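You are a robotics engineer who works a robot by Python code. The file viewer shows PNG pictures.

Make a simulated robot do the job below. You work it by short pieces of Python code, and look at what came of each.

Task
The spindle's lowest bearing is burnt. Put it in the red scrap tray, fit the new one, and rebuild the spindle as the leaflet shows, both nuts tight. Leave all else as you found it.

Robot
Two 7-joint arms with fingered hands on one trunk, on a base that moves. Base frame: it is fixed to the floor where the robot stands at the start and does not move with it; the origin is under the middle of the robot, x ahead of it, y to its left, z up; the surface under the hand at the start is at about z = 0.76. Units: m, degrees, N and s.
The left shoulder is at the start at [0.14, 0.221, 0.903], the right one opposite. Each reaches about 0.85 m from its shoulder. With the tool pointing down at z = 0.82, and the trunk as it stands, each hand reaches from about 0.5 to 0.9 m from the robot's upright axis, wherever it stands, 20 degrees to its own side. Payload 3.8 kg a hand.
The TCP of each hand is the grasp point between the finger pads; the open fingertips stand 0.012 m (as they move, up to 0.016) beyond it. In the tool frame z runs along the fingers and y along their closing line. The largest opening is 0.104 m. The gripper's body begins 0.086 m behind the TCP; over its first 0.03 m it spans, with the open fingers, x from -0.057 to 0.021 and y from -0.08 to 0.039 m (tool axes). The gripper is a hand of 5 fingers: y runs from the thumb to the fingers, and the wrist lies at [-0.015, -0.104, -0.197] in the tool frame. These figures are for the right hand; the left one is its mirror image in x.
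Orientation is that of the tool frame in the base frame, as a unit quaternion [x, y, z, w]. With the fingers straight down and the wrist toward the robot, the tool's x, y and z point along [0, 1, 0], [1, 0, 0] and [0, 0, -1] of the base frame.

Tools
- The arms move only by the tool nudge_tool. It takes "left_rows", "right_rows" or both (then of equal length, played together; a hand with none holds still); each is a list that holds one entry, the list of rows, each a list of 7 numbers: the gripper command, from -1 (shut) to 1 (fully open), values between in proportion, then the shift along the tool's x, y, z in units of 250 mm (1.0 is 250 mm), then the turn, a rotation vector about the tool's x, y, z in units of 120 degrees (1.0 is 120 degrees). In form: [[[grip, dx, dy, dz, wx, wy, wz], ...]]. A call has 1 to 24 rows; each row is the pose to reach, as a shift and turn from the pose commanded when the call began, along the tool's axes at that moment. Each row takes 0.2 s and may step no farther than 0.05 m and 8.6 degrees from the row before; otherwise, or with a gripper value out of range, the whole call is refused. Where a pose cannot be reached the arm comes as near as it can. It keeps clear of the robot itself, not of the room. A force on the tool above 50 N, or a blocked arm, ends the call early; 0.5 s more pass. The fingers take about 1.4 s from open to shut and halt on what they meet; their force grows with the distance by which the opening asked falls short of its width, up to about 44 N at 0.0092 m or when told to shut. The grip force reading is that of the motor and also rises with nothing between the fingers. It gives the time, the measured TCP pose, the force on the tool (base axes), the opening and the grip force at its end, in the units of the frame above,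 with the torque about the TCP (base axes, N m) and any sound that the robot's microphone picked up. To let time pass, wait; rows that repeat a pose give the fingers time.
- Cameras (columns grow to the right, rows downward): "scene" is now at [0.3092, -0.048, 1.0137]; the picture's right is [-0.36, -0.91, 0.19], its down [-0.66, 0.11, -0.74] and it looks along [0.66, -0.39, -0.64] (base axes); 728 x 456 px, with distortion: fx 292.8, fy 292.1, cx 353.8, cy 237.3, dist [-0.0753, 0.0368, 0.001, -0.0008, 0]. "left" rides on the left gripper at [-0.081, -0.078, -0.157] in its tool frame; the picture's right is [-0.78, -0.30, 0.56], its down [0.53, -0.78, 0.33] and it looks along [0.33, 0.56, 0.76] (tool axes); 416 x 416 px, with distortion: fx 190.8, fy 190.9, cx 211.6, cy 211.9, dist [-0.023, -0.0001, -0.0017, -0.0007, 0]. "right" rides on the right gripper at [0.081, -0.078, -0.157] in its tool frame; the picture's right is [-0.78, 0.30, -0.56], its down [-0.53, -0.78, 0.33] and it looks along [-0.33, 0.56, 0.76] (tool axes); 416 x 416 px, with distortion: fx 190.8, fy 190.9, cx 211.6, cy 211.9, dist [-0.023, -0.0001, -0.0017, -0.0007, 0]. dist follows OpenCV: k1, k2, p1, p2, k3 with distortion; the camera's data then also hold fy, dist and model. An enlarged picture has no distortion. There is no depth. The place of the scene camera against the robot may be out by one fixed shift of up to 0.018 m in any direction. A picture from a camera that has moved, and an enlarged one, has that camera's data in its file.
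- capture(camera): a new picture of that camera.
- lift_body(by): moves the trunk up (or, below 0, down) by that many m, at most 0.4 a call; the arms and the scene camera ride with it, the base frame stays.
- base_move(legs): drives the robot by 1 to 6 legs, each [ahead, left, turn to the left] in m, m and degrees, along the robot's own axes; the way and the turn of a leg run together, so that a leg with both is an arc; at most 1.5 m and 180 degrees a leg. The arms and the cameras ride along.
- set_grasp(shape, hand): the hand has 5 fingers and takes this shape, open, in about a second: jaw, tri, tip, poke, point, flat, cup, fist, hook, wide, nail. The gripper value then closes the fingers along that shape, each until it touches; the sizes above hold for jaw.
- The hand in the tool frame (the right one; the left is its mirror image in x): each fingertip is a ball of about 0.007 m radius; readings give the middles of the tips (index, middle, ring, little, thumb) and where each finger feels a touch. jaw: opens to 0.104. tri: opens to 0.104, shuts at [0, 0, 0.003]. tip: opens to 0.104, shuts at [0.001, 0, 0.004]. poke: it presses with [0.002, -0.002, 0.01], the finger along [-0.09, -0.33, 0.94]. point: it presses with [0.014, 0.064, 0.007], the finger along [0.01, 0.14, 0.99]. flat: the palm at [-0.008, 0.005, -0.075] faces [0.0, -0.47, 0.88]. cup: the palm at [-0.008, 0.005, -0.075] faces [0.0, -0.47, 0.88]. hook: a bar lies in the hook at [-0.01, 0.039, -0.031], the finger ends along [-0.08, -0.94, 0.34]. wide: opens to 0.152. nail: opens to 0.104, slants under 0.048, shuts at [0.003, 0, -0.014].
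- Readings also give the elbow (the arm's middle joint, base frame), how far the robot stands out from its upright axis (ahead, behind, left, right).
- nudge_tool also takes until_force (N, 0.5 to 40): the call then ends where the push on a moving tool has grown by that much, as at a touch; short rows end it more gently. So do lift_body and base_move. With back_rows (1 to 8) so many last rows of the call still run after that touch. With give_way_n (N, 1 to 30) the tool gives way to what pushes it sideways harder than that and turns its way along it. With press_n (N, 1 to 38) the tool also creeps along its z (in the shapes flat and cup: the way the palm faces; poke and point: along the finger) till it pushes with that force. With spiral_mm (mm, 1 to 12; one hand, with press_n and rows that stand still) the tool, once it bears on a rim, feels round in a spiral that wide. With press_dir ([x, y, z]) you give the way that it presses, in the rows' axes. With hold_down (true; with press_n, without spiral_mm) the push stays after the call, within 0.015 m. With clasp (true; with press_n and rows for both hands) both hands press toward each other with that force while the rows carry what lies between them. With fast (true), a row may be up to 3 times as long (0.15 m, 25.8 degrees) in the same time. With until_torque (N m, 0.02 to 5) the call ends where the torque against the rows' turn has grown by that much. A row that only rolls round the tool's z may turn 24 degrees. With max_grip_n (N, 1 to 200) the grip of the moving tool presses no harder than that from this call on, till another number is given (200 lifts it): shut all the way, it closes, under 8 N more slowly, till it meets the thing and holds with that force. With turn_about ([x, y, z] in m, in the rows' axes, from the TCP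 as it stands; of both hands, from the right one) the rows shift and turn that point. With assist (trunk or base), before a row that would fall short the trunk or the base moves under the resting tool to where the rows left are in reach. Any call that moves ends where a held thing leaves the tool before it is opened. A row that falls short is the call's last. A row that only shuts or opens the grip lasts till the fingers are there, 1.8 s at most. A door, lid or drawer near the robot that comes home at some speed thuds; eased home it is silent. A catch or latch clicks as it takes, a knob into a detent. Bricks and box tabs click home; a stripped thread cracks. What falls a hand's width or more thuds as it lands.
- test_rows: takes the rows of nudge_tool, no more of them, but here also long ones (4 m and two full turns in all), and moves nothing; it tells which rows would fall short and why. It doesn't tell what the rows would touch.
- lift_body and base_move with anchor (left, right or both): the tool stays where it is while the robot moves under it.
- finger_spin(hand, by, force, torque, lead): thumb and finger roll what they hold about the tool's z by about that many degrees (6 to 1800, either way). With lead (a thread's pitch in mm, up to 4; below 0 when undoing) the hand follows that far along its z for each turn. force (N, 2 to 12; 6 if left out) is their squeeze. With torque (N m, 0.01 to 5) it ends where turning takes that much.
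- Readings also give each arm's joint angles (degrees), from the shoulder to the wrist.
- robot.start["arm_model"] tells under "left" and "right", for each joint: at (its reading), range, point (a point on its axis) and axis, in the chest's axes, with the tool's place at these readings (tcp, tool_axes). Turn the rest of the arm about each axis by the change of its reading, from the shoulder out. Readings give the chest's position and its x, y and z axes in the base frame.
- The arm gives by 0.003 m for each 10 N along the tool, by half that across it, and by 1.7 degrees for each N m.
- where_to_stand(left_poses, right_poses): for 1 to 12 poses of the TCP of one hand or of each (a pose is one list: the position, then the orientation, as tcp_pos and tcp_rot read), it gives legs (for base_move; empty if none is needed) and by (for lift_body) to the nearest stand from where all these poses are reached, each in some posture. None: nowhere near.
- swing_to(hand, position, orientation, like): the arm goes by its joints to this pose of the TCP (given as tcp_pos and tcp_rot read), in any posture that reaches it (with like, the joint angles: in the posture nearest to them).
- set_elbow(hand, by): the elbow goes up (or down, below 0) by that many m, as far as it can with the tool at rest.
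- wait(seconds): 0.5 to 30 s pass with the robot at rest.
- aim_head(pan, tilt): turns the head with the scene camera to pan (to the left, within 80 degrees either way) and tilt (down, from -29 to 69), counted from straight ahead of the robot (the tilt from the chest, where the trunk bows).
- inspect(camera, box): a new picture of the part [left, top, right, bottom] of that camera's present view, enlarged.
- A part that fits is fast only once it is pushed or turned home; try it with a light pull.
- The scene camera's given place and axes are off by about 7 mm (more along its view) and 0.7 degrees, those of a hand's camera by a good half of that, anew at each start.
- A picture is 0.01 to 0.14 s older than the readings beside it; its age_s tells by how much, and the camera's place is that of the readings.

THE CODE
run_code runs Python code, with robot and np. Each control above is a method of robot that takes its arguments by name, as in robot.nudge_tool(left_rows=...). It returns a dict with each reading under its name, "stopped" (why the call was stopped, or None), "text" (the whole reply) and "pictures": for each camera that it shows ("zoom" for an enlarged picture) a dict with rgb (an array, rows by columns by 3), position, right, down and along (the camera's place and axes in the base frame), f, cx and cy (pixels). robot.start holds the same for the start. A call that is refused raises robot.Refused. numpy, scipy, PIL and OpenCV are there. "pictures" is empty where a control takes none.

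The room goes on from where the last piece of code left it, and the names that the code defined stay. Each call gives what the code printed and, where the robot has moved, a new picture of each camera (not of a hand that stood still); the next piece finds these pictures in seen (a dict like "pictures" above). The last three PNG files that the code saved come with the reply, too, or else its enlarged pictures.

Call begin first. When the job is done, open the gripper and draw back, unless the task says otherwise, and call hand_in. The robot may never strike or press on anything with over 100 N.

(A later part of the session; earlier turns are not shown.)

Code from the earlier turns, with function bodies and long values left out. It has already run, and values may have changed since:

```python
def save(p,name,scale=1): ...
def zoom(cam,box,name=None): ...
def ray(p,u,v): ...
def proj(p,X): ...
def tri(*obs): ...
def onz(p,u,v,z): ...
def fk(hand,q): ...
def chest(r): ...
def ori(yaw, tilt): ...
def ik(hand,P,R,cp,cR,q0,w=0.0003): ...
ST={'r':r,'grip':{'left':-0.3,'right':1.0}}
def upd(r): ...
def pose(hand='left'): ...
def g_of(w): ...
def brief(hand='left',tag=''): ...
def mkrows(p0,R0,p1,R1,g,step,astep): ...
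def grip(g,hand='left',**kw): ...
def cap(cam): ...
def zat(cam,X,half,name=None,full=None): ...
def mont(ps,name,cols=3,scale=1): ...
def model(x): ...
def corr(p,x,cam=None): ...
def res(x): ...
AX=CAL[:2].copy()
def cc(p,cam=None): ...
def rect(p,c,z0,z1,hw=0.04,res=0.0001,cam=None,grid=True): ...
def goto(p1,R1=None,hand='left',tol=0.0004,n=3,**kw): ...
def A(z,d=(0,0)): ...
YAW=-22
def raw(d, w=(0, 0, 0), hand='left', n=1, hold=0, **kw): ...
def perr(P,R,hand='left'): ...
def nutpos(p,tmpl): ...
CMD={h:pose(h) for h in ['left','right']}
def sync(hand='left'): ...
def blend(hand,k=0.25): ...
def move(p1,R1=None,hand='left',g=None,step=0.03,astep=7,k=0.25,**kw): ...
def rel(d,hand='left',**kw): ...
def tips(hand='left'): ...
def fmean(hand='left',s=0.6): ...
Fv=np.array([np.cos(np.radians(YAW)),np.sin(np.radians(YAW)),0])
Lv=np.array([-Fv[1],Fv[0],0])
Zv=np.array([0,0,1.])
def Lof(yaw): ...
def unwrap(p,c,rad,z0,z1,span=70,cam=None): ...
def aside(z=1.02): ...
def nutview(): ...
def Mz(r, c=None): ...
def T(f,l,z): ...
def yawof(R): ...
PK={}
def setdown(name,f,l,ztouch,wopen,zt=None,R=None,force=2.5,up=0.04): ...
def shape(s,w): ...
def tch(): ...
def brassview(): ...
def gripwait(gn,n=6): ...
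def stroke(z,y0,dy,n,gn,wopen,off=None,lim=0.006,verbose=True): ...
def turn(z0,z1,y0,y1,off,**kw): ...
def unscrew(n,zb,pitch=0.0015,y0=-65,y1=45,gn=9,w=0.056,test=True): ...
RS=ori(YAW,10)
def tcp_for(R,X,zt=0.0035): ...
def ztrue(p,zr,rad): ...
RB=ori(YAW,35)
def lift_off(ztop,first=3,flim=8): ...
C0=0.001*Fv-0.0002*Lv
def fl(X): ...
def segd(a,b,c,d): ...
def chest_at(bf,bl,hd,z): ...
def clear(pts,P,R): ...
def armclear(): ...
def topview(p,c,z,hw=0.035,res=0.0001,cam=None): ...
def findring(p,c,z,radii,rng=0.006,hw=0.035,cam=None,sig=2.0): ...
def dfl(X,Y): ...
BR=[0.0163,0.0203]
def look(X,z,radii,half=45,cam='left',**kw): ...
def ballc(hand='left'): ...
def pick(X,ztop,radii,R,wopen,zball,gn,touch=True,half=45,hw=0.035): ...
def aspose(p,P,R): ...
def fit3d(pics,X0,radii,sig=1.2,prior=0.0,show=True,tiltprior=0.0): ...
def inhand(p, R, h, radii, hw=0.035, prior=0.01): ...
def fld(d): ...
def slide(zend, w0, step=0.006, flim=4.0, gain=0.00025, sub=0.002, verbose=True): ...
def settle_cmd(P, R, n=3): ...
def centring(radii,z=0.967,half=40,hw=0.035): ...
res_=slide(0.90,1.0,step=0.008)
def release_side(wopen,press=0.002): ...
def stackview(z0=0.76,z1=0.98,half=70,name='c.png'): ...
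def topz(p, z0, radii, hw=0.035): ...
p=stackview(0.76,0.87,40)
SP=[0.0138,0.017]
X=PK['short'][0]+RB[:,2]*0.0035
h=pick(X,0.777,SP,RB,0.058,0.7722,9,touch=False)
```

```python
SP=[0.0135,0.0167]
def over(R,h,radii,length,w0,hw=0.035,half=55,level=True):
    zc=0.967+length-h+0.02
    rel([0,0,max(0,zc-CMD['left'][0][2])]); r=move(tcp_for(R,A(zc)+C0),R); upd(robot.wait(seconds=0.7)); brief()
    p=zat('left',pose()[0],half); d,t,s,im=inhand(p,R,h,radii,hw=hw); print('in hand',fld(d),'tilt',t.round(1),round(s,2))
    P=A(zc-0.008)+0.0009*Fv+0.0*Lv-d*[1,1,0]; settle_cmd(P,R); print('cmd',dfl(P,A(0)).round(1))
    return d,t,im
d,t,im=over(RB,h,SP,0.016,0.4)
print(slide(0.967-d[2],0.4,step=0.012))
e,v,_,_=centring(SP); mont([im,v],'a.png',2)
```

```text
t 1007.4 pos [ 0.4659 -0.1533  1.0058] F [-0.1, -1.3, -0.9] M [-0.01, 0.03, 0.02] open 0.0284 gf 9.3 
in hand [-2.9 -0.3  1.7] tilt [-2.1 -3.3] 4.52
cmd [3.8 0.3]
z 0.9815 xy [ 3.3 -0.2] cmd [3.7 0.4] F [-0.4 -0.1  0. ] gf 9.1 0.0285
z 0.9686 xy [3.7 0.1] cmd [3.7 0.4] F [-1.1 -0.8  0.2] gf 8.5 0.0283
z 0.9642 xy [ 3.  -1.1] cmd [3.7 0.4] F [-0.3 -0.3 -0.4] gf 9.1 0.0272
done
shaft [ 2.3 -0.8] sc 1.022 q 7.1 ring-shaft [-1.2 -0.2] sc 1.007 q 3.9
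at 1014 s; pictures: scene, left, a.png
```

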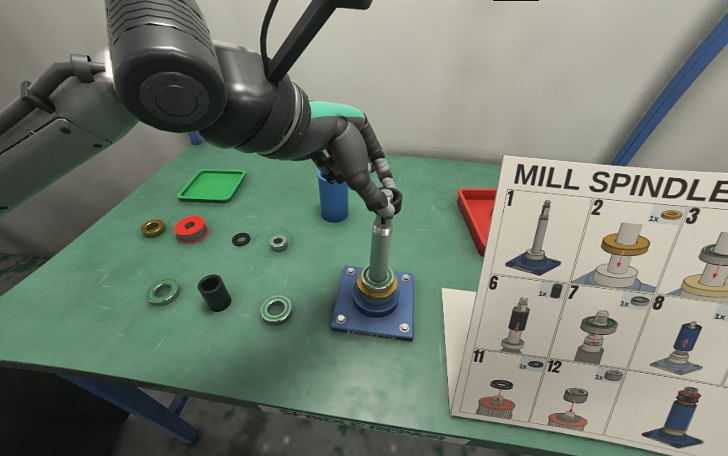

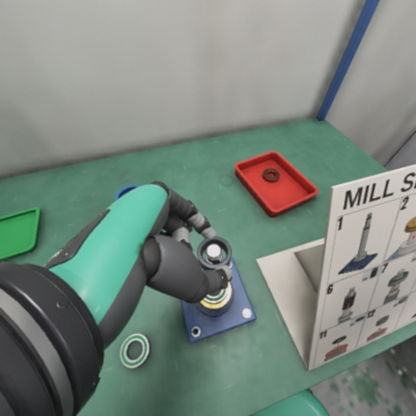

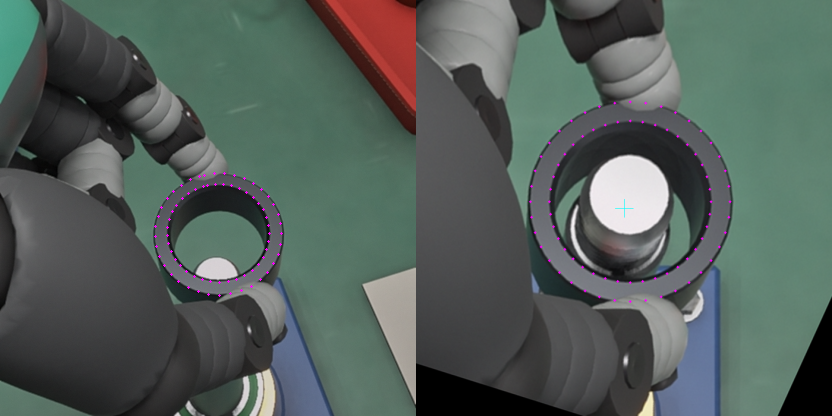

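```python
def finish(zseat,w0,wopen,zmid=0.90):
    res_=slide(max(zmid,zseat+0.004),w0,step=0.008); print(res_)
    if res_=='done': res_=slide(zseat-0.008,w0,step=0.015,sub=0.003); print(res_)
    z=pose()[0][2]; print('z',z,'expected',zseat,tch())
    if res_!='done' and abs(z-zseat)<0.004: release_side(wopen); return True
    upd(robot.wait(seconds=0.5)); mont([zat('left',pose()[0],60),zat('right',pose()[0],35)],'c.png',2); zat('scene',pose()[0],45,'b.png'); return False
ok=finish(0.841-h,0.4,0.056)
if ok:
    rel([0,0,0.03]); move(tcp_for(RB,T(-0.04,0.32,0.88)),RB)
    p=stackview(0.76,0.87,40); print(topz(p,0.841,SP))
```

```text
z 0.9573 xy [2.5 0.7] cmd [3.7 0.4] F [-0.4 -0.5  0. ] gf 8.7 0.0272
z 0.9478 xy [1.5 1.2] cmd [3.7 0.4] F [-0.3  0.2 -0.3] gf 9.3 0.0272
z 0.9417 xy [ 2.4 -0.3] cmd [3.7 0.4] F [-0.  -0.4 -0.4] gf 8.9 0.0272
z 0.9310 xy [ 2.2 -0.8] cmd [3.7 0.4] F [ 0.6  0.2 -0.4] gf 9.1 0.0272
z 0.9255 xy [ 2.2 -1.1] cmd [3.7 0.4] F [-0.2  1.1 -0.1] gf 9.3 0.0274
z 0.9166 xy [ 3.4 -0.1] cmd [3.7 0.4] F [-0.1  1.  -0.1] gf 9.0 0.0274
z 0.9087 xy [1.9 0.6] cmd [3.7 0.4] F [-0.  -0.2 -0.7] gf 9.0 0.0274
z 0.9010 xy [3.5 0.4] cmd [3.7 0.4] F [-0.4  0.6  0.6] gf 8.8 0.0274
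z 0.9001 xy [ 2.8 -0.3] cmd [3.7 0.4] F [-0.1 -0.   0.4] gf 8.8 0.0274
done
z 0.8833 xy [3.  0.5] cmd [3.7 0.4] F [-0.5  0.1  0.3] gf 8.8 0.0274
z 0.8700 xy [2.2 0.3] cmd [3.7 0.4] F [-0.2  0.5  0.3] gf 8.9 0.0274
z 0.8544 xy [2.3 0.2] cmd [3.7 0.4] F [ 0.3 -0.4  0. ] gf 8.5 0.0274
stopped: stopped in row 5 (left hand): the force on the tool changed by as much as was asked; the commanded pose now lies on the row's line, as far along as the tool got
z 0.8426 xy [ 2.5 -0.8] cmd [ 2.5 -0.8] F [1.4 0.3 2.5] gf 9.2 0.0276
stop
z 0.8426 expected 0.8391252741162586 [[0.4, 15.8, 3.6], None, None, None, [-1.5, -18.4, 2.5]]
press t 1030.6 pos [ 0.4642 -0.1544  0.8424] F [-1.2, 0.6, 2.8] M [0.0, -0.01, -0.04] open 0.0276 gf 8.3 
 t 1032.3 pos [ 0.465  -0.1535  0.8422] F [-0.5, -0.2, -0.3] M [-0.01, -0.02, 0.01] open 0.0576 gf 0.0 
 t 1034.3 pos [ 0.4904 -0.0877  0.8644] F [-0.7, 0.4, 0.0] M [-0.02, -0.03, 0.0] open 0.0576 gf 0.0 
(np.float64(0.8417), np.float64(1.028), np.float64(2.1))
at 1038 s; pictures: scene, left, c.png
```

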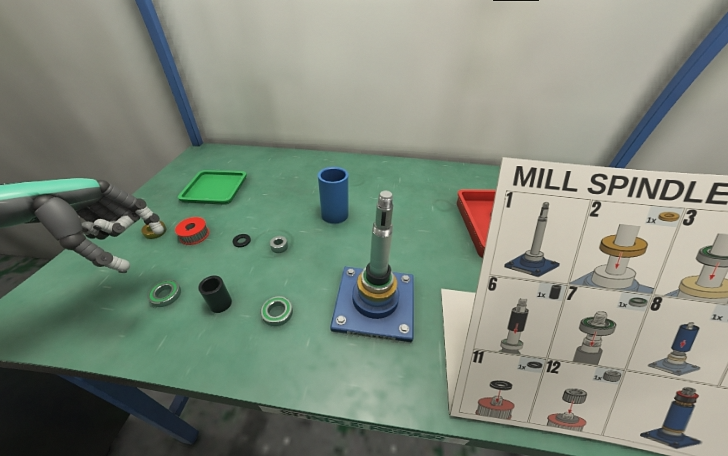

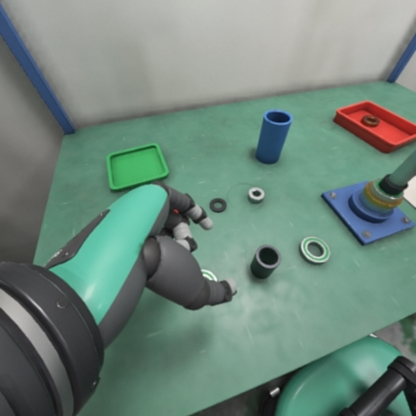

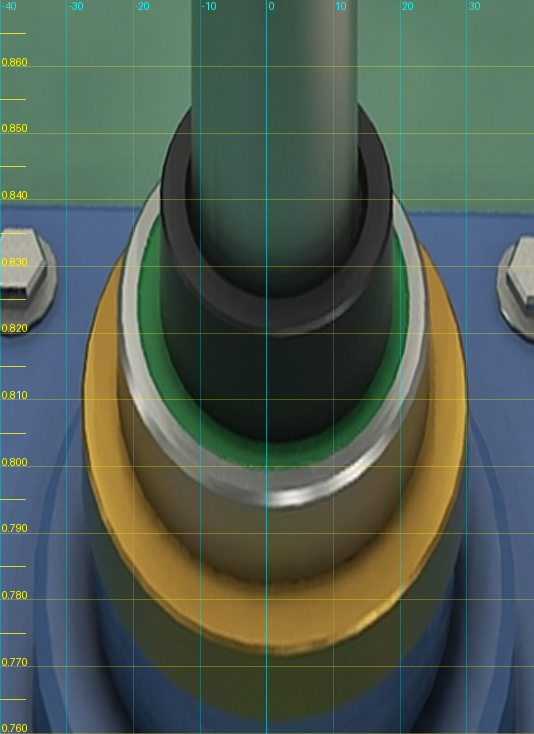

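```python
def pick(X,ztop,radii,R,wopen,zball,gn,touch=True,half=45,hw=0.035):
    X=np.array(X,float); ST['grip']['left']=g_of(wopen); ims=[]
    r=move(tcp_for(R,np.r_[X[:2],ztop+0.035]),R)
    if r['stopped']: return None
    r=move(tcp_for(R,np.r_[X[:2],ztop+0.016]),R,step=0.01)
    Y,sc,q,v,p=look(X,ztop,radii,half,hw=hw); ims.append(v)
    print('seen',fl(Y),dfl(Y,X).round(1),'sc %.3f q %.2f'%(sc,q))
    if abs(sc-1)>0.04 or q<1.2: mont(ims+[p],'a.png'); print('!! doubtful'); return None
    X=Y
    move(tcp_for(R,np.r_[X[:2],ztop+0.012]),R)
    r=move(tcp_for(R,np.r_[X[:2],zball+(0.003 if touch else 0)]),R,step=0.004,until_force=3); brief()
    if r['stopped']: print('!! early touch'); mont(ims+[zat('left',X,half)],'a.png'); return None
    Y,sc,q,v,p=look(X,ztop,radii,half,hw=hw); ims.append(v)
    # the ring's place relative to the hand, free of the pose noise
    P,Rm=CMD['left']; Y2,sc,q,v=findring(aspose(p,P,Rm),X,ztop,radii,hw=hw); e=(Y2-ballc())*[1,1,0]
    print('offset',fld(e),'sc %.3f q %.2f'%(sc,q))
    if np.linalg.norm(e)>0.0012 and np.linalg.norm(e)<0.006: rel(0.8*e,k=0)
    if touch:
        P=CMD['left'][0].copy(); r=rel([0,0,-0.007],step=0.001,until_force=1.8); brief(); 
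        CMD['left']=(np.r_[P[:2],CMD['left'][0][2]],R)
    r=gripwait(gn); brief(); print(tips(),tch())
    zg=CMD['left'][0][2]
    r=rel([0,0,0.01],step=0.004); r=rel([0,0,0.03],step=0.008); brief(); print(tch())
    upd(robot.wait(seconds=0.5)); ims.append(zat('left',pose()[0],55)); mont(ims,'a.png')
    t=r.get('left_touch') or [None]*5
    if t[0] is None or t[4] is None: print('!! not held'); return None
    return ztop-zg
X=PK['b_mid'][0]+RB[:,2]*0.0035
h=pick(X,0.772,BR,RB,0.068,0.7695,10); print(h)
if h is not None:
    d,t,im=over(RB,h,BR,0.012,1.0)
    print(slide(0.9685-d[2],1.0,step=0.012))
    e,v,_,_=centring(BR); mont([im,v],'b.png',2)
```

```text
seen [-0.0394  0.3393  0.772 ] [0.6 1.3] sc 0.998 q 5.61
 t 1042.2 pos [0.5535 0.1796 0.7743] F [0.0, 0.1, -0.4] M [0.02, 0.02, 0.0] open 0.0704 gf 0.0 
offset [-1.6  1.7 -0. ] sc 0.991 q 5.93
stopped: stopped in row 6 (left hand): the force on the tool changed by as much as was asked; the commanded pose now lies on the row's line, as far along as the tool got
 t 1045.1 pos [0.5536 0.1809 0.7731] F [-0.7, -0.1, 1.2] M [0.05, 0.02, -0.02] open 0.0468 gf 9.5 STOP stopped in row 6 (left hand): the force on the tool changed by as much as was asked; the commanded pose now lies on the row's line, as far along as the tool got
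 t 1045.8 pos [0.5535 0.1806 0.7734] F [-0.6, -1.1, 2.5] M [-0.01, 0.01, -0.03] open 0.0407 gf 9.9 
(array([0.0008, 0.0269, 0.004 ]), array([-0.0009, -0.0279,  0.0035])) [[1.3, 22.7, 4.0], None, None, None, [-0.1, -24.0, 3.6]]
 t 1048.0 pos [0.5518 0.1823 0.8131] F [-0.5, 0.1, -1.7] M [0.02, 0.01, 0.0] open 0.0407 gf 10.0 
[[1.4, 22.8, 3.0], None, None, None, [-0.5, -21.7, 2.5]]
-0.0010999999999999899
 t 1053.9 pos [ 0.4644 -0.1513  1.0016] F [0.6, -0.1, -1.5] M [0.02, 0.0, 0.01] open 0.0404 gf 9.9 
in hand [-0.4 -1.2 -1.8] tilt [ 0.3 -0. ] 7.35
cmd [1.3 1.2]
z 0.9792 xy [1.7 0.8] cmd [1.3 1. ] F [ 0.3  1.1 -0.2] gf 9.6 0.0404
z 0.9705 xy [0.8 1.2] cmd [1.3 1. ] F [-0.8 -0.7  0.1] gf 10.0 0.0404
done
shaft [ 0.9 -0.9] sc 1.017 q 6.4 ring-shaft [-0.5 -1.2] sc 1.008 q 6.0
at 1060 s; pictures: scene, left, a.png, b.png
```

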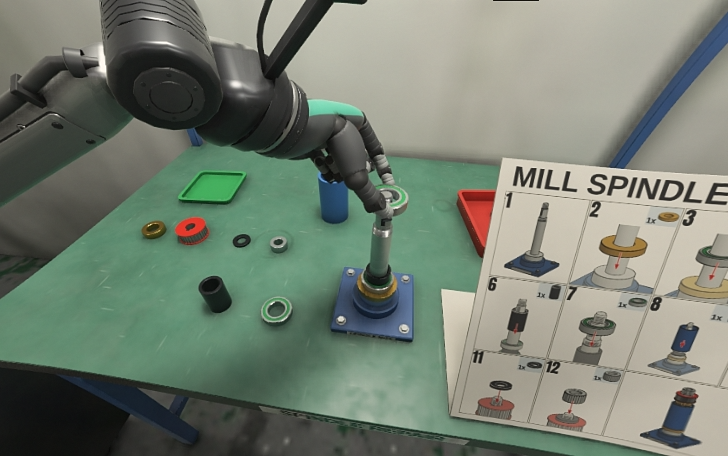

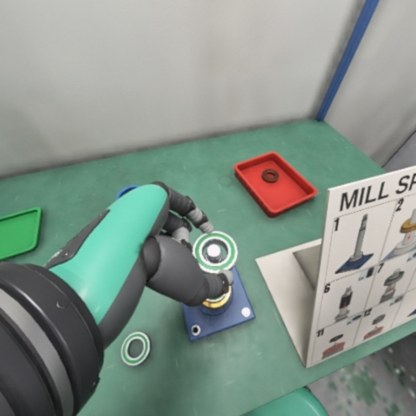

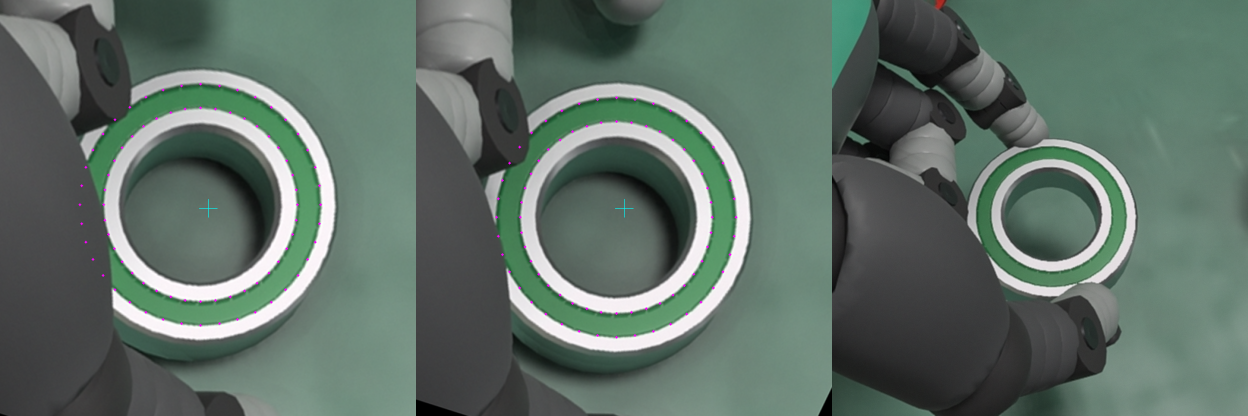

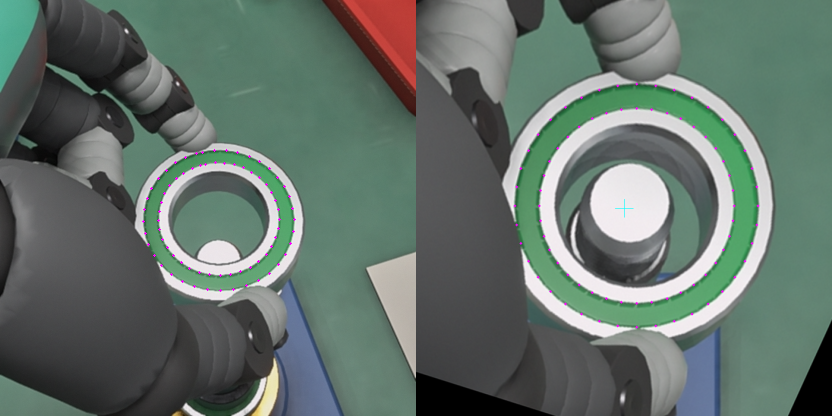

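```python
rel(0.0006*Lv+0.0003*Fv,k=0)
ok=finish(0.853+0.003,1.0,0.066)
if ok:
    rel([0,0,0.03]); move(tcp_for(RB,T(-0.04,0.23,0.89)),RB)
    p=stackview(0.76,0.88,40); print(topz(p,0.853,BR))
```

```text
z 0.9625 xy [2.3 2.1] cmd [1.6 1.6] F [-0.3 -0.   0.7] gf 9.8 0.0404
z 0.9532 xy [1.7 0.6] cmd [1.6 1.6] F [-0.1 -0.2 -0.8] gf 9.8 0.0404
z 0.9448 xy [1.3 1.1] cmd [1.6 1.6] F [-0.7 -0.4  0.7] gf 10.2 0.0404
z 0.9366 xy [2.  1.4] cmd [1.6 1.6] F [0.3 0.  0.5] gf 10.5 0.0404
z 0.9299 xy [1.9 0.9] cmd [1.6 1.6] F [-0.2  0.8 -0.1] gf 10.4 0.0407
z 0.9205 xy [0.8 1.9] cmd [1.6 1.6] F [-0.4  1.6  0.4] gf 9.4 0.0407
z 0.9136 xy [1.2 1.6] cmd [1.5 2. ] F [ 0.1 -0.4 -0.3] gf 10.1 0.0407
z 0.9054 xy [1.3 1.5] cmd [1.5 2. ] F [-0.9 -0.6  0.2] gf 10.4 0.0407
z 0.9001 xy [1.1 1.9] cmd [1.5 2. ] F [-0.9  0.3 -0.6] gf 10.0 0.0407
done
z 0.8843 xy [0.6 0.4] cmd [1.5 2. ] F [ 0.3 -1.5  1.1] gf 9.9 0.0407
z 0.8677 xy [0.8 1. ] cmd [1.5 2. ] F [ 0.6 -0.2 -0.7] gf 9.8 0.041
stopped: stopped in row 5 (left hand): the force on the tool changed by as much as was asked; the commanded pose now lies on the row's line, as far along as the tool got
z 0.8569 xy [0.9 1.3] cmd [0.9 1.3] F [ 0.1 -0.2  2. ] gf 10.2 0.041
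stop
z 0.8569 expected 0.856 [[0.3, 22.3, 3.2], None, None, None, [-1.0, -22.7, 3.0]]
press t 1076.4 pos [ 0.4635 -0.1516  0.8564] F [-0.1, 0.5, 3.9] M [-0.03, -0.02, -0.03] open 0.0412 gf 10.3 
 t 1078.8 pos [ 0.4636 -0.1516  0.8566] F [0.4, 0.4, 0.8] M [0.02, 0.06, 0.03] open 0.0659 gf 0.0 
 t 1080.7 pos [ 0.4899 -0.0881  0.8779] F [-1.2, -0.1, 0.5] M [-0.03, -0.04, 0.02] open 0.066 gf 0.1 
(np.float64(0.8536), np.float64(1.004), np.float64(3.6))
at 1084 s; pictures: scene, left, c.png
```

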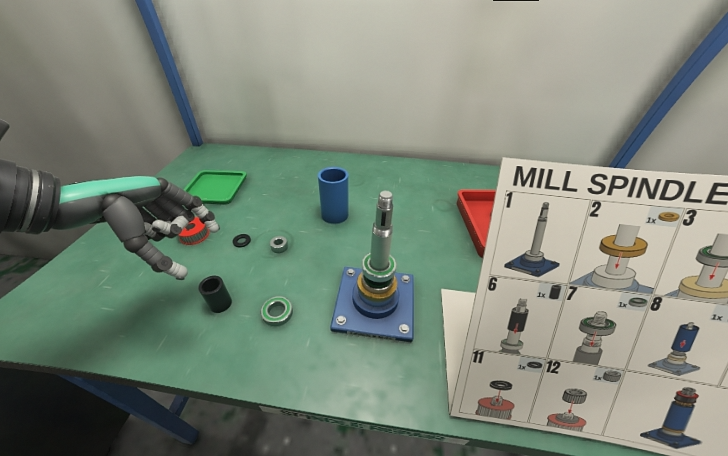

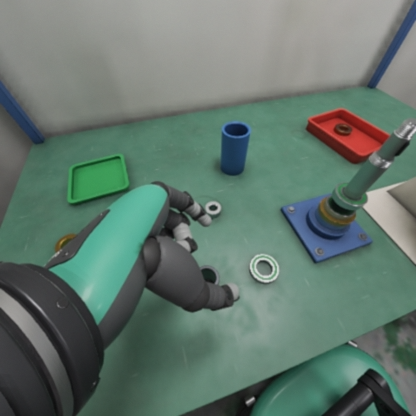

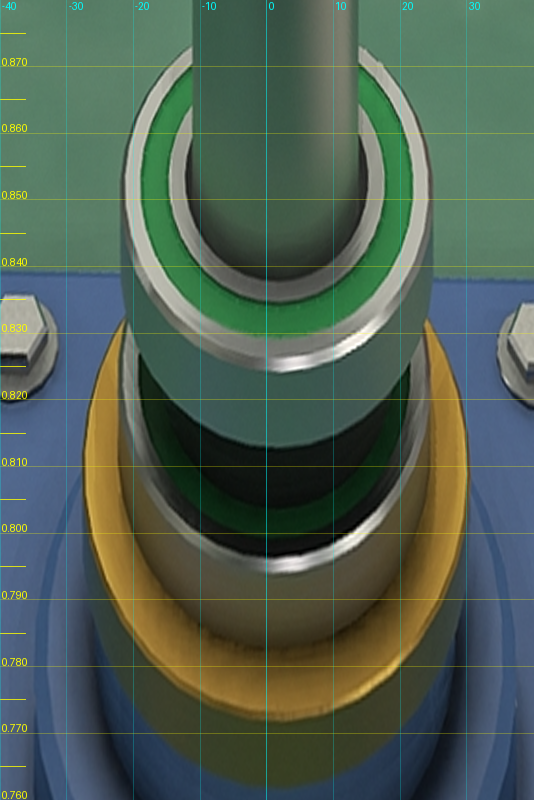

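```python
X=PK['long'][0]+RB[:,2]*0.0035
h=pick(X,0.8095,SP,RB,0.058,0.799,10,touch=False); print(h)
if h is not None:
    d,t,im=over(RB,h,SP,0.0495,1.0); upd(robot.wait(seconds=0.5))
    ps=zat('scene',A(0.99),50); pr=zat('right',A(0.99),35)
    mont([rect(ps,AX,0.93,1.05,0.035,0.00015),rect(pr,AX,0.93,1.05,0.035,0.00015),im],'b.png',3)
```

```text
seen [-0.0406  0.2442  0.8095] [-0.6  1.2] sc 1.007 q 4.14
 t 1088.2 pos [0.5178 0.0909 0.8007] F [0.6, -0.2, 0.7] M [-0.02, 0.01, 0.0] open 0.0589 gf 0.0 
offset [ 0.3 -1.3  0. ] sc 1.022 q 4.15
 t 1091.4 pos [0.5171 0.0893 0.8009] F [-0.5, -0.2, 0.5] M [-0.01, -0.04, 0.01] open 0.0297 gf 10.4 
(array([0.0001, 0.0215, 0.0041]), array([ 0.0003, -0.0211,  0.0034])) [[-0.1, 18.3, 4.0], None, None, None, [0.6, -16.5, 3.2]]
 t 1093.7 pos [0.5155 0.0897 0.8424] F [0.0, 0.2, -1.2] M [-0.02, -0.01, 0.02] open 0.0282 gf 9.7 
[[1.0, 17.2, 4.1], None, None, None, [0.0, -17.5, 2.8]]
0.00792472588374138
 t 1099.2 pos [ 0.465  -0.1521  1.0304] F [-0.7, -0.4, -2.2] M [0.02, -0.02, 0.0] open 0.0288 gf 9.7 
in hand [-1.  -1.3  8.2] tilt [-2.3 -1.6] 5.22
cmd [1.9 1.3]
at 1102 s; pictures: scene, left, a.png, b.png
```

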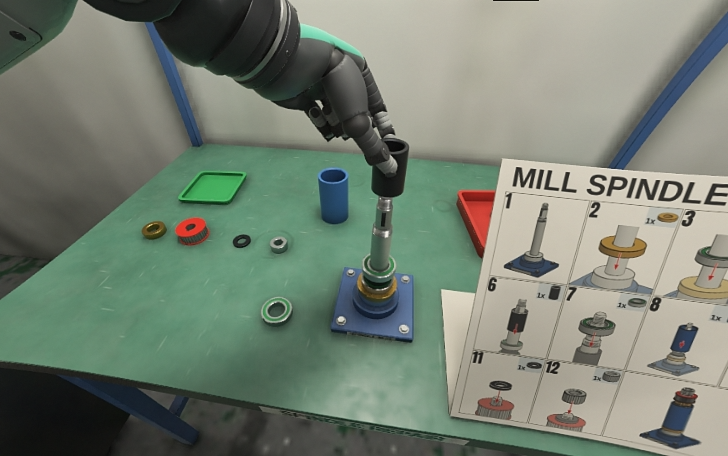

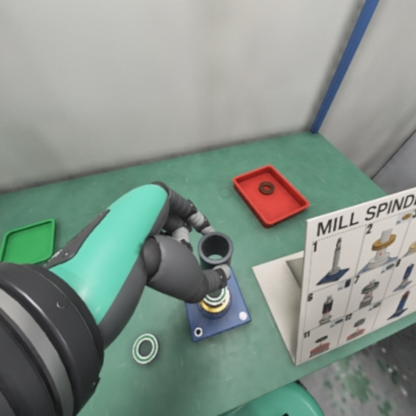

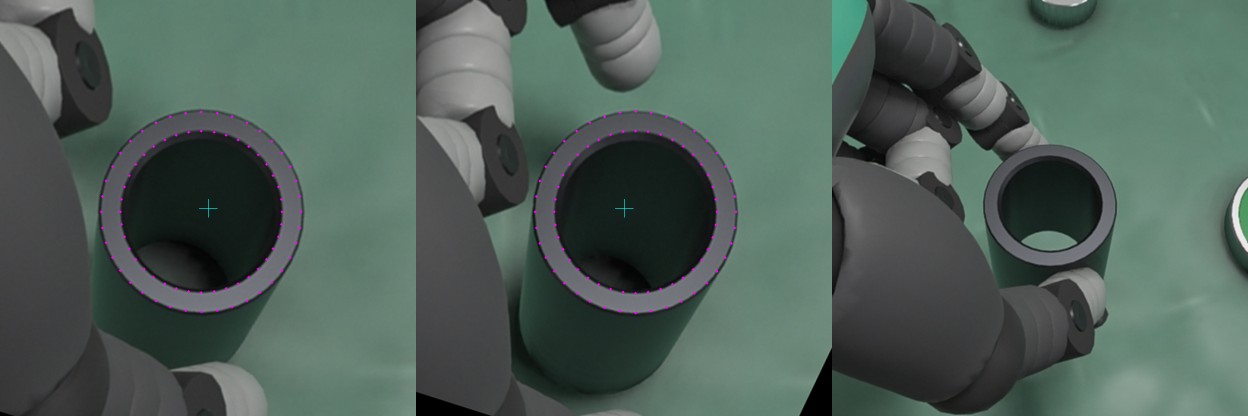

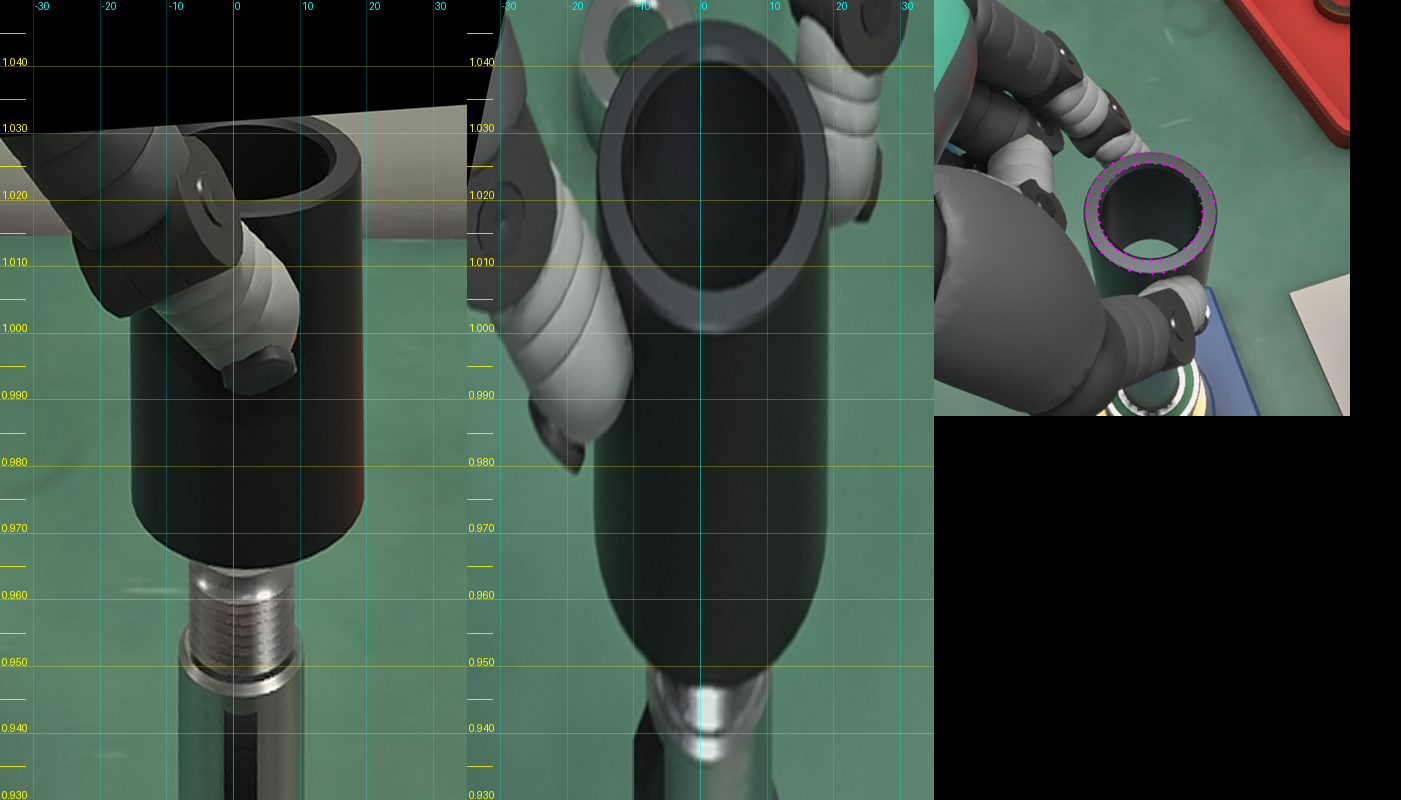

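```python
rel(0.0006*Lv,k=0)
ok=finish(0.9025-0.006,1.1,0.056)
if ok:
    rel([0,0,0.01]); move(tcp_for(RB,T(-0.04,0.15,0.89)),RB)
    p=stackview(0.80,0.93,50); print(topz(p,0.9025,SP))
```

```text
z 1.0120 xy [1.2 1.6] cmd [1.6 2.1] F [ 0.6 -0.1 -0.7] gf 10.0 0.0288
z 1.0036 xy [0.5 3.4] cmd [1.6 2.1] F [-0.1 -0.  -0.3] gf 9.8 0.0286
z 0.9958 xy [1.6 1.5] cmd [1.6 2.1] F [0.6 0.3 0.1] gf 10.3 0.0286
z 0.9890 xy [2.7 1.6] cmd [1.6 2.1] F [-0.6  0.6 -1.2] gf 10.1 0.0286
z 0.9814 xy [2.9 1.4] cmd [1.6 2.1] F [ 0.2  0.4 -1.5] gf 9.9 0.0286
z 0.9718 xy [3.3 3.3] cmd [1.6 2.1] F [-1.1  1.2 -0.1] gf 9.9 0.0286
z 0.9634 xy [1.3 2.5] cmd [1.3 2.4] F [ 0.4 -0.1 -0.4] gf 10.0 0.0283
z 0.9564 xy [1.3 2. ] cmd [1.3 2.4] F [ 0.5 -0.8 -0.1] gf 9.7 0.0291
z 0.9477 xy [0.9 2. ] cmd [1.3 2.4] F [-0.3 -0.3 -0.7] gf 10.1 0.0292
z 0.9403 xy [0.9 2.1] cmd [1.3 2.4] F [ 0.5  0.4 -0.8] gf 10.6 0.0289
z 0.9323 xy [1.7 2.3] cmd [1.3 2.4] F [ 0.1 -0.5 -0.6] gf 9.9 0.0289
z 0.9230 xy [0.2 1.1] cmd [1.3 2.4] F [ 1.2 -0.4  0.8] gf 9.7 0.0286
z 0.9154 xy [1.  1.5] cmd [1.3 2.4] F [1.6 0.8 0. ] gf 10.1 0.0285
z 0.9071 xy [-0.3  1.5] cmd [1.7 2.6] F [1.6 0.5 0. ] gf 10.1 0.0285
z 0.8998 xy [1.  1.5] cmd [2.1 2.8] F [-0.8  0.3 -0.9] gf 9.7 0.0285
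done
stopped: stopped in row 3 (left hand): the force on the tool changed by as much as was asked; the commanded pose now lies on the row's line, as far along as the tool got
z 0.8967 xy [1.8 3.4] cmd [1.8 3.4] F [ 1.3 -0.1  0.5] gf 10.4 0.029
stop
z 0.8967 expected 0.8965 [[-0.2, 17.6, 3.8], None, None, None, [-0.2, -17.3, 2.7]]
press t 1124.0 pos [ 0.4648 -0.15    0.8963] F [0.9, -0.2, 2.7] M [-0.02, 0.0, -0.03] open 0.0288 gf 10.0 
 t 1126.2 pos [ 0.4651 -0.1501  0.8963] F [-0.2, -0.1, 0.0] M [0.0, -0.03, -0.02] open 0.0556 gf 0.1 
 t 1128.3 pos [ 0.4897 -0.0866  0.9189] F [-0.1, 0.5, 0.1] M [-0.05, -0.01, 0.01] open 0.0561 gf 0.1 
(np.float64(0.9036), np.float64(1.029), np.float64(2.4))
at 1131 s; pictures: scene, left, c.png
```

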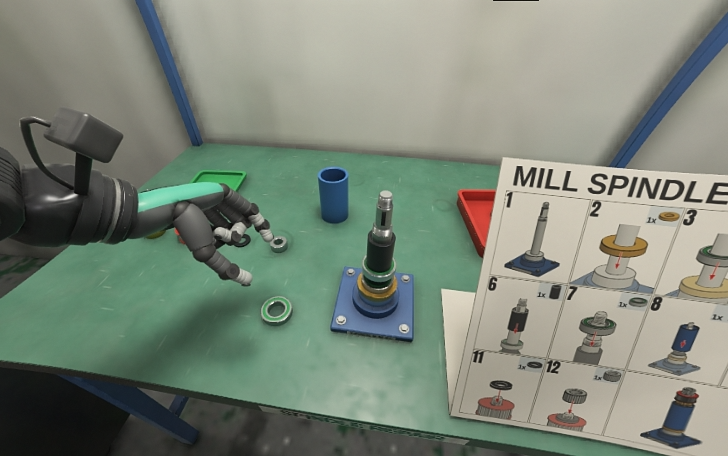

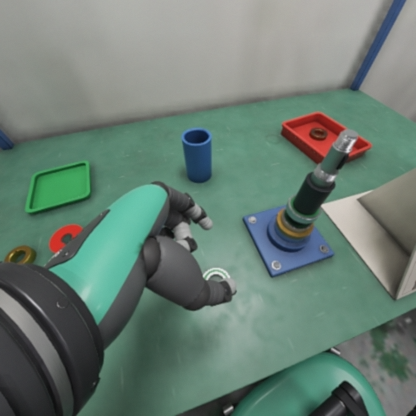

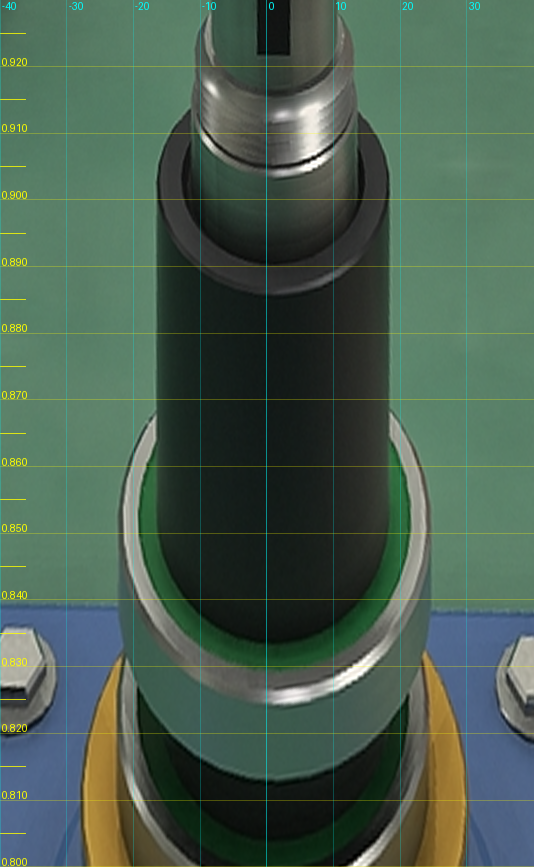

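```python
X=PK['b_top'][0]+RB[:,2]*0.0035
h=pick(X,0.772,BR,RB,0.068,0.7695,10); print(h)
if h is not None:
    d,t,im=over(RB,h,BR,0.012,1.0)
    print(slide(0.9695-d[2],1.0,step=0.012))
    e,v,_,_=centring(BR); mont([im,v],'b.png',2)
```

```text
seen [-0.0432  0.1473  0.772 ] [-3.2 -0.7] sc 0.992 q 5.99
 t 1135.2 pos [0.4776 0.0027 0.775 ] F [-0.3, -0.1, 0.3] M [-0.05, 0.01, 0.0] open 0.0665 gf 0.1 
offset [ 0.5  0.4 -0. ] sc 0.991 q 6.22
stopped: stopped in row 7 (left hand): the force on the tool changed by as much as was asked; the commanded pose now lies on the row's line, as far along as the tool got
 t 1137.5 pos [0.4791 0.0011 0.7722] F [0.5, 0.2, 1.1] M [0.03, 0.02, -0.03] open 0.0666 gf 0.0 STOP stopped in row 7 (left hand): the force on the tool changed by as much as was asked; the commanded pose now lies on the row's line, as far along as the tool got
 t 1140.0 pos [0.479  0.001  0.7724] F [-0.4, 0.2, 1.8] M [0.01, 0.03, 0.0] open 0.0406 gf 9.7 
(array([-0.0003,  0.0279,  0.0036]), array([-0.0009, -0.0267,  0.0033])) [[-0.1, 25.4, 5.0], None, None, None, [-0.4, -21.6, 4.1]]
 t 1142.2 pos [0.4795 0.002  0.8124] F [0.6, -0.2, -1.5] M [0.05, 0.01, 0.03] open 0.0406 gf 10.1 
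[[-0.7, 24.1, 5.0], None, None, None, [-0.3, -20.3, 2.9]]
-0.00019999999999997797
 t 1147.1 pos [ 0.4636 -0.1517  1.0019] F [0.2, -0.3, -2.1] M [0.0, 0.0, 0.0] open 0.0411 gf 9.4 
in hand [ 0.2 -1.6 -1.2] tilt [-0.5  0.1] 7.64
cmd [0.7 1.6]
z 0.9783 xy [2.4 2.6] cmd [0.9 1.4] F [0.4 0.1 0.5] gf 10.4 0.0411
z 0.9696 xy [0.7 2.4] cmd [0.9 1.4] F [-0.6  0.4  0. ] gf 10.0 0.0411
done
shaft [0.9 0.7] sc 1.010 q 6.4 ring-shaft [ 1. -0.] sc 1.010 q 6.0
at 1153 s; pictures: scene, left, a.png, b.png
```

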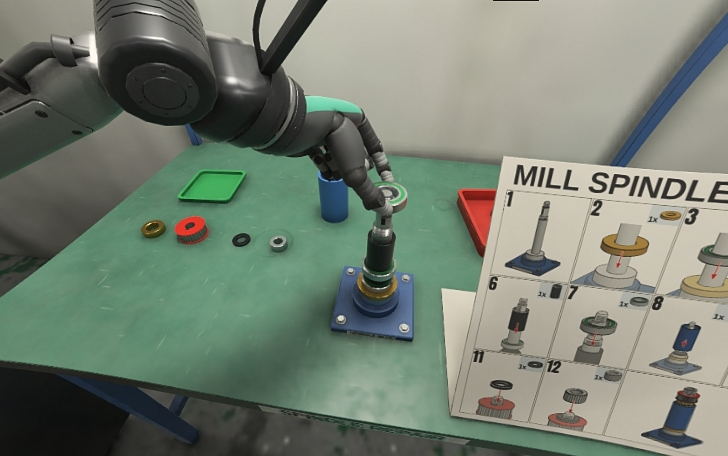

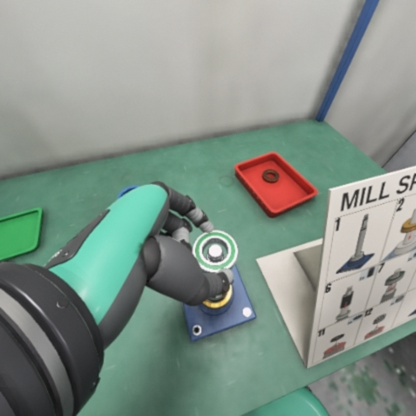

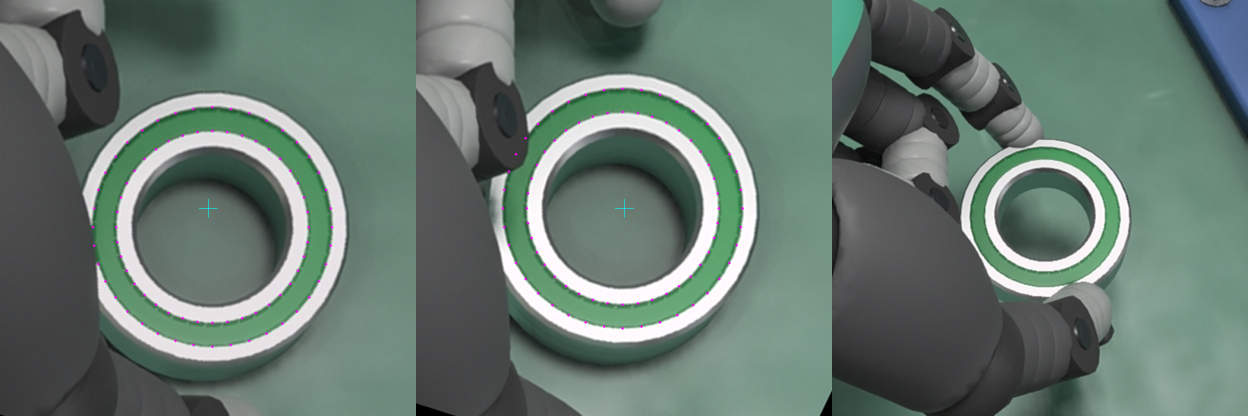

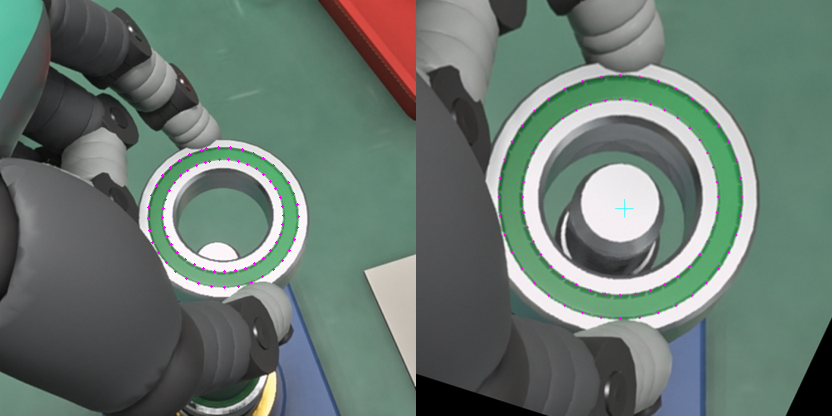

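```python
rel(-0.0003*Fv,k=0)
ok=finish(0.9145+0.0025,1.0,0.066)
if ok:
    rel([0,0,0.06]); move(T(0.05,0.18,1.0),ori(YAW,20))
    print(ST['r']['chest position']); r=upd(robot.lift_body(by=0.06,anchor='left')); sync(); print(r['stopped'],r['chest position'])
    upd(robot.aim_head(pan=-8,tilt=25))
    p=stackview(0.76,0.98,60); print(topz(p,0.9145,BR))
```

```text
z 0.9612 xy [0.7 1.7] cmd [0.6 1.4] F [-0.7 -0.2 -0.6] gf 9.9 0.0411
z 0.9536 xy [1.8 3.8] cmd [0.6 1.4] F [ 0.1 -0.5 -0.2] gf 10.2 0.0411
z 0.9453 xy [0.2 3. ] cmd [0.6 1.4] F [ 0.8  0.2 -0.6] gf 10.3 0.0411
z 0.9361 xy [0.8 2.1] cmd [0.6 1.4] F [-0.1  0.4  0.2] gf 10.1 0.0411
z 0.9301 xy [0.5 1.7] cmd [0.6 1.4] F [-0.6  0.4 -0.5] gf 10.3 0.0411
z 0.9221 xy [0.5 1.6] cmd [0.6 1.4] F [-1.5  0.3 -0.2] gf 9.9 0.0414
z 0.9189 xy [1.1 2.4] cmd [0.6 1.4] F [-0.9  0.2  0. ] gf 9.8 0.0414
done
stopped: stopped in row 3 (left hand): the force on the tool changed by as much as was asked; the commanded pose now lies on the row's line, as far along as the tool got
z 0.9181 xy [0.6 3.4] cmd [0.6 3.4] F [-0.1  0.2  1.1] gf 10.1 0.0407
stop
z 0.9181 expected 0.9169999999999999 [[-0.8, 24.3, 4.7], None, None, None, [-1.8, -22.0, 2.5]]
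press t 1161.8 pos [ 0.4639 -0.1496  0.9178] F [-0.2, 0.7, 3.1] M [-0.03, 0.01, 0.0] open 0.0407 gf 10.2 
 t 1163.5 pos [ 0.4648 -0.1512  0.9154] F [0.4, 0.3, 0.7] M [0.0, -0.01, -0.01] open 0.067 gf 0.1 
 t 1165.4 pos [ 0.4887 -0.0843  0.9397] F [-0.4, -0.1, 0.3] M [-0.01, 0.0, 0.02] open 0.067 gf 0.1 
[0.0453, -0.0093, 1.0567]
None [0.0221, -0.0047, 1.1203]
(np.float64(0.9148), np.float64(1.002), np.float64(3.7))
at 1171 s; pictures: scene, right, left, c.png
```

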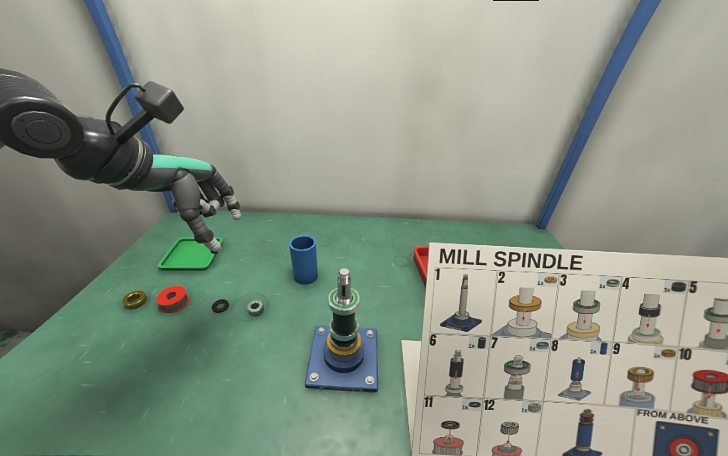

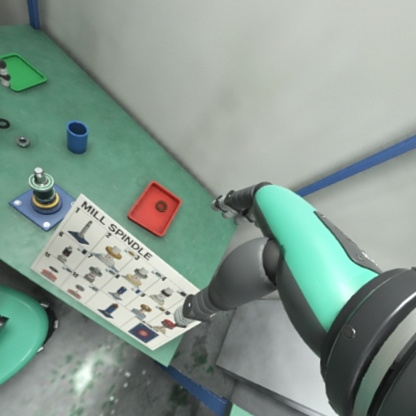

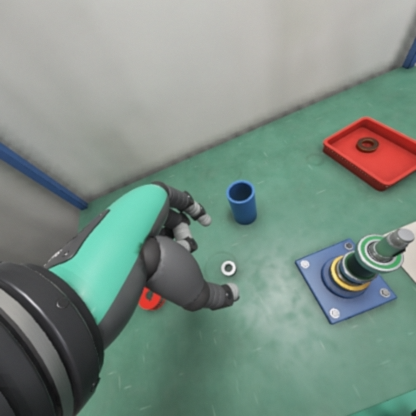

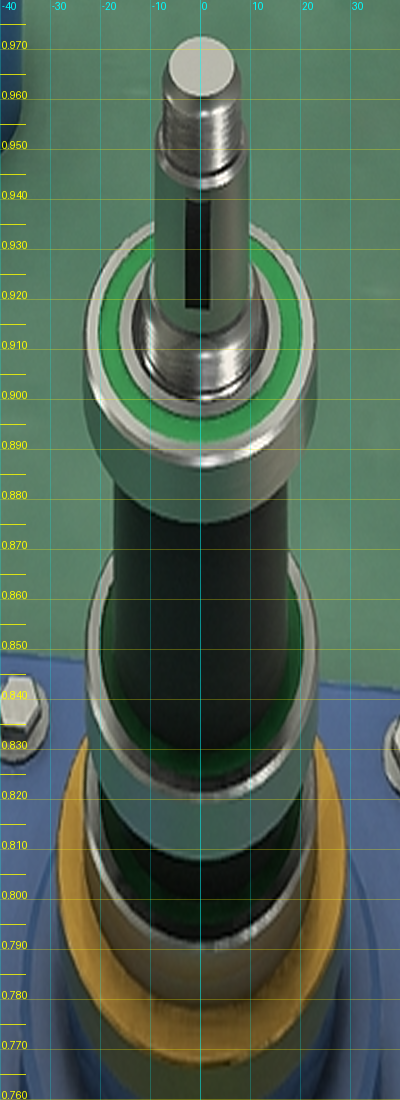

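```python
SL=[0.0254,0.0284]
shape('tri',0.082)
X=PK['sleeve'][0]+RS[:,2]*0.0035
move(tcp_for(RS,np.r_[X[:2],0.95]),RS)
h=pick(X,0.8585,SL,RS,0.082,0.846,22,touch=False,half=55,hw=0.042); print(h)
if h is not None:
    d,t,im=over(RS,h,SL,0.0985,5.2,hw=0.042,half=60); upd(robot.wait(seconds=0.5))
    ps=zat('scene',A(1.0),80); pr=zat('right',A(1.0),45)
    mont([rect(ps,AX,0.88,1.09,0.045,0.0002),rect(pr,AX,0.88,1.09,0.045,0.0002),im],'b.png',3)
```

```text
seen [0.2053 0.1108 0.8585] [-4.7  1.5] sc 0.990 q 0.64
!! doubtful
None
at 1177 s; pictures: scene, left, a.png
```

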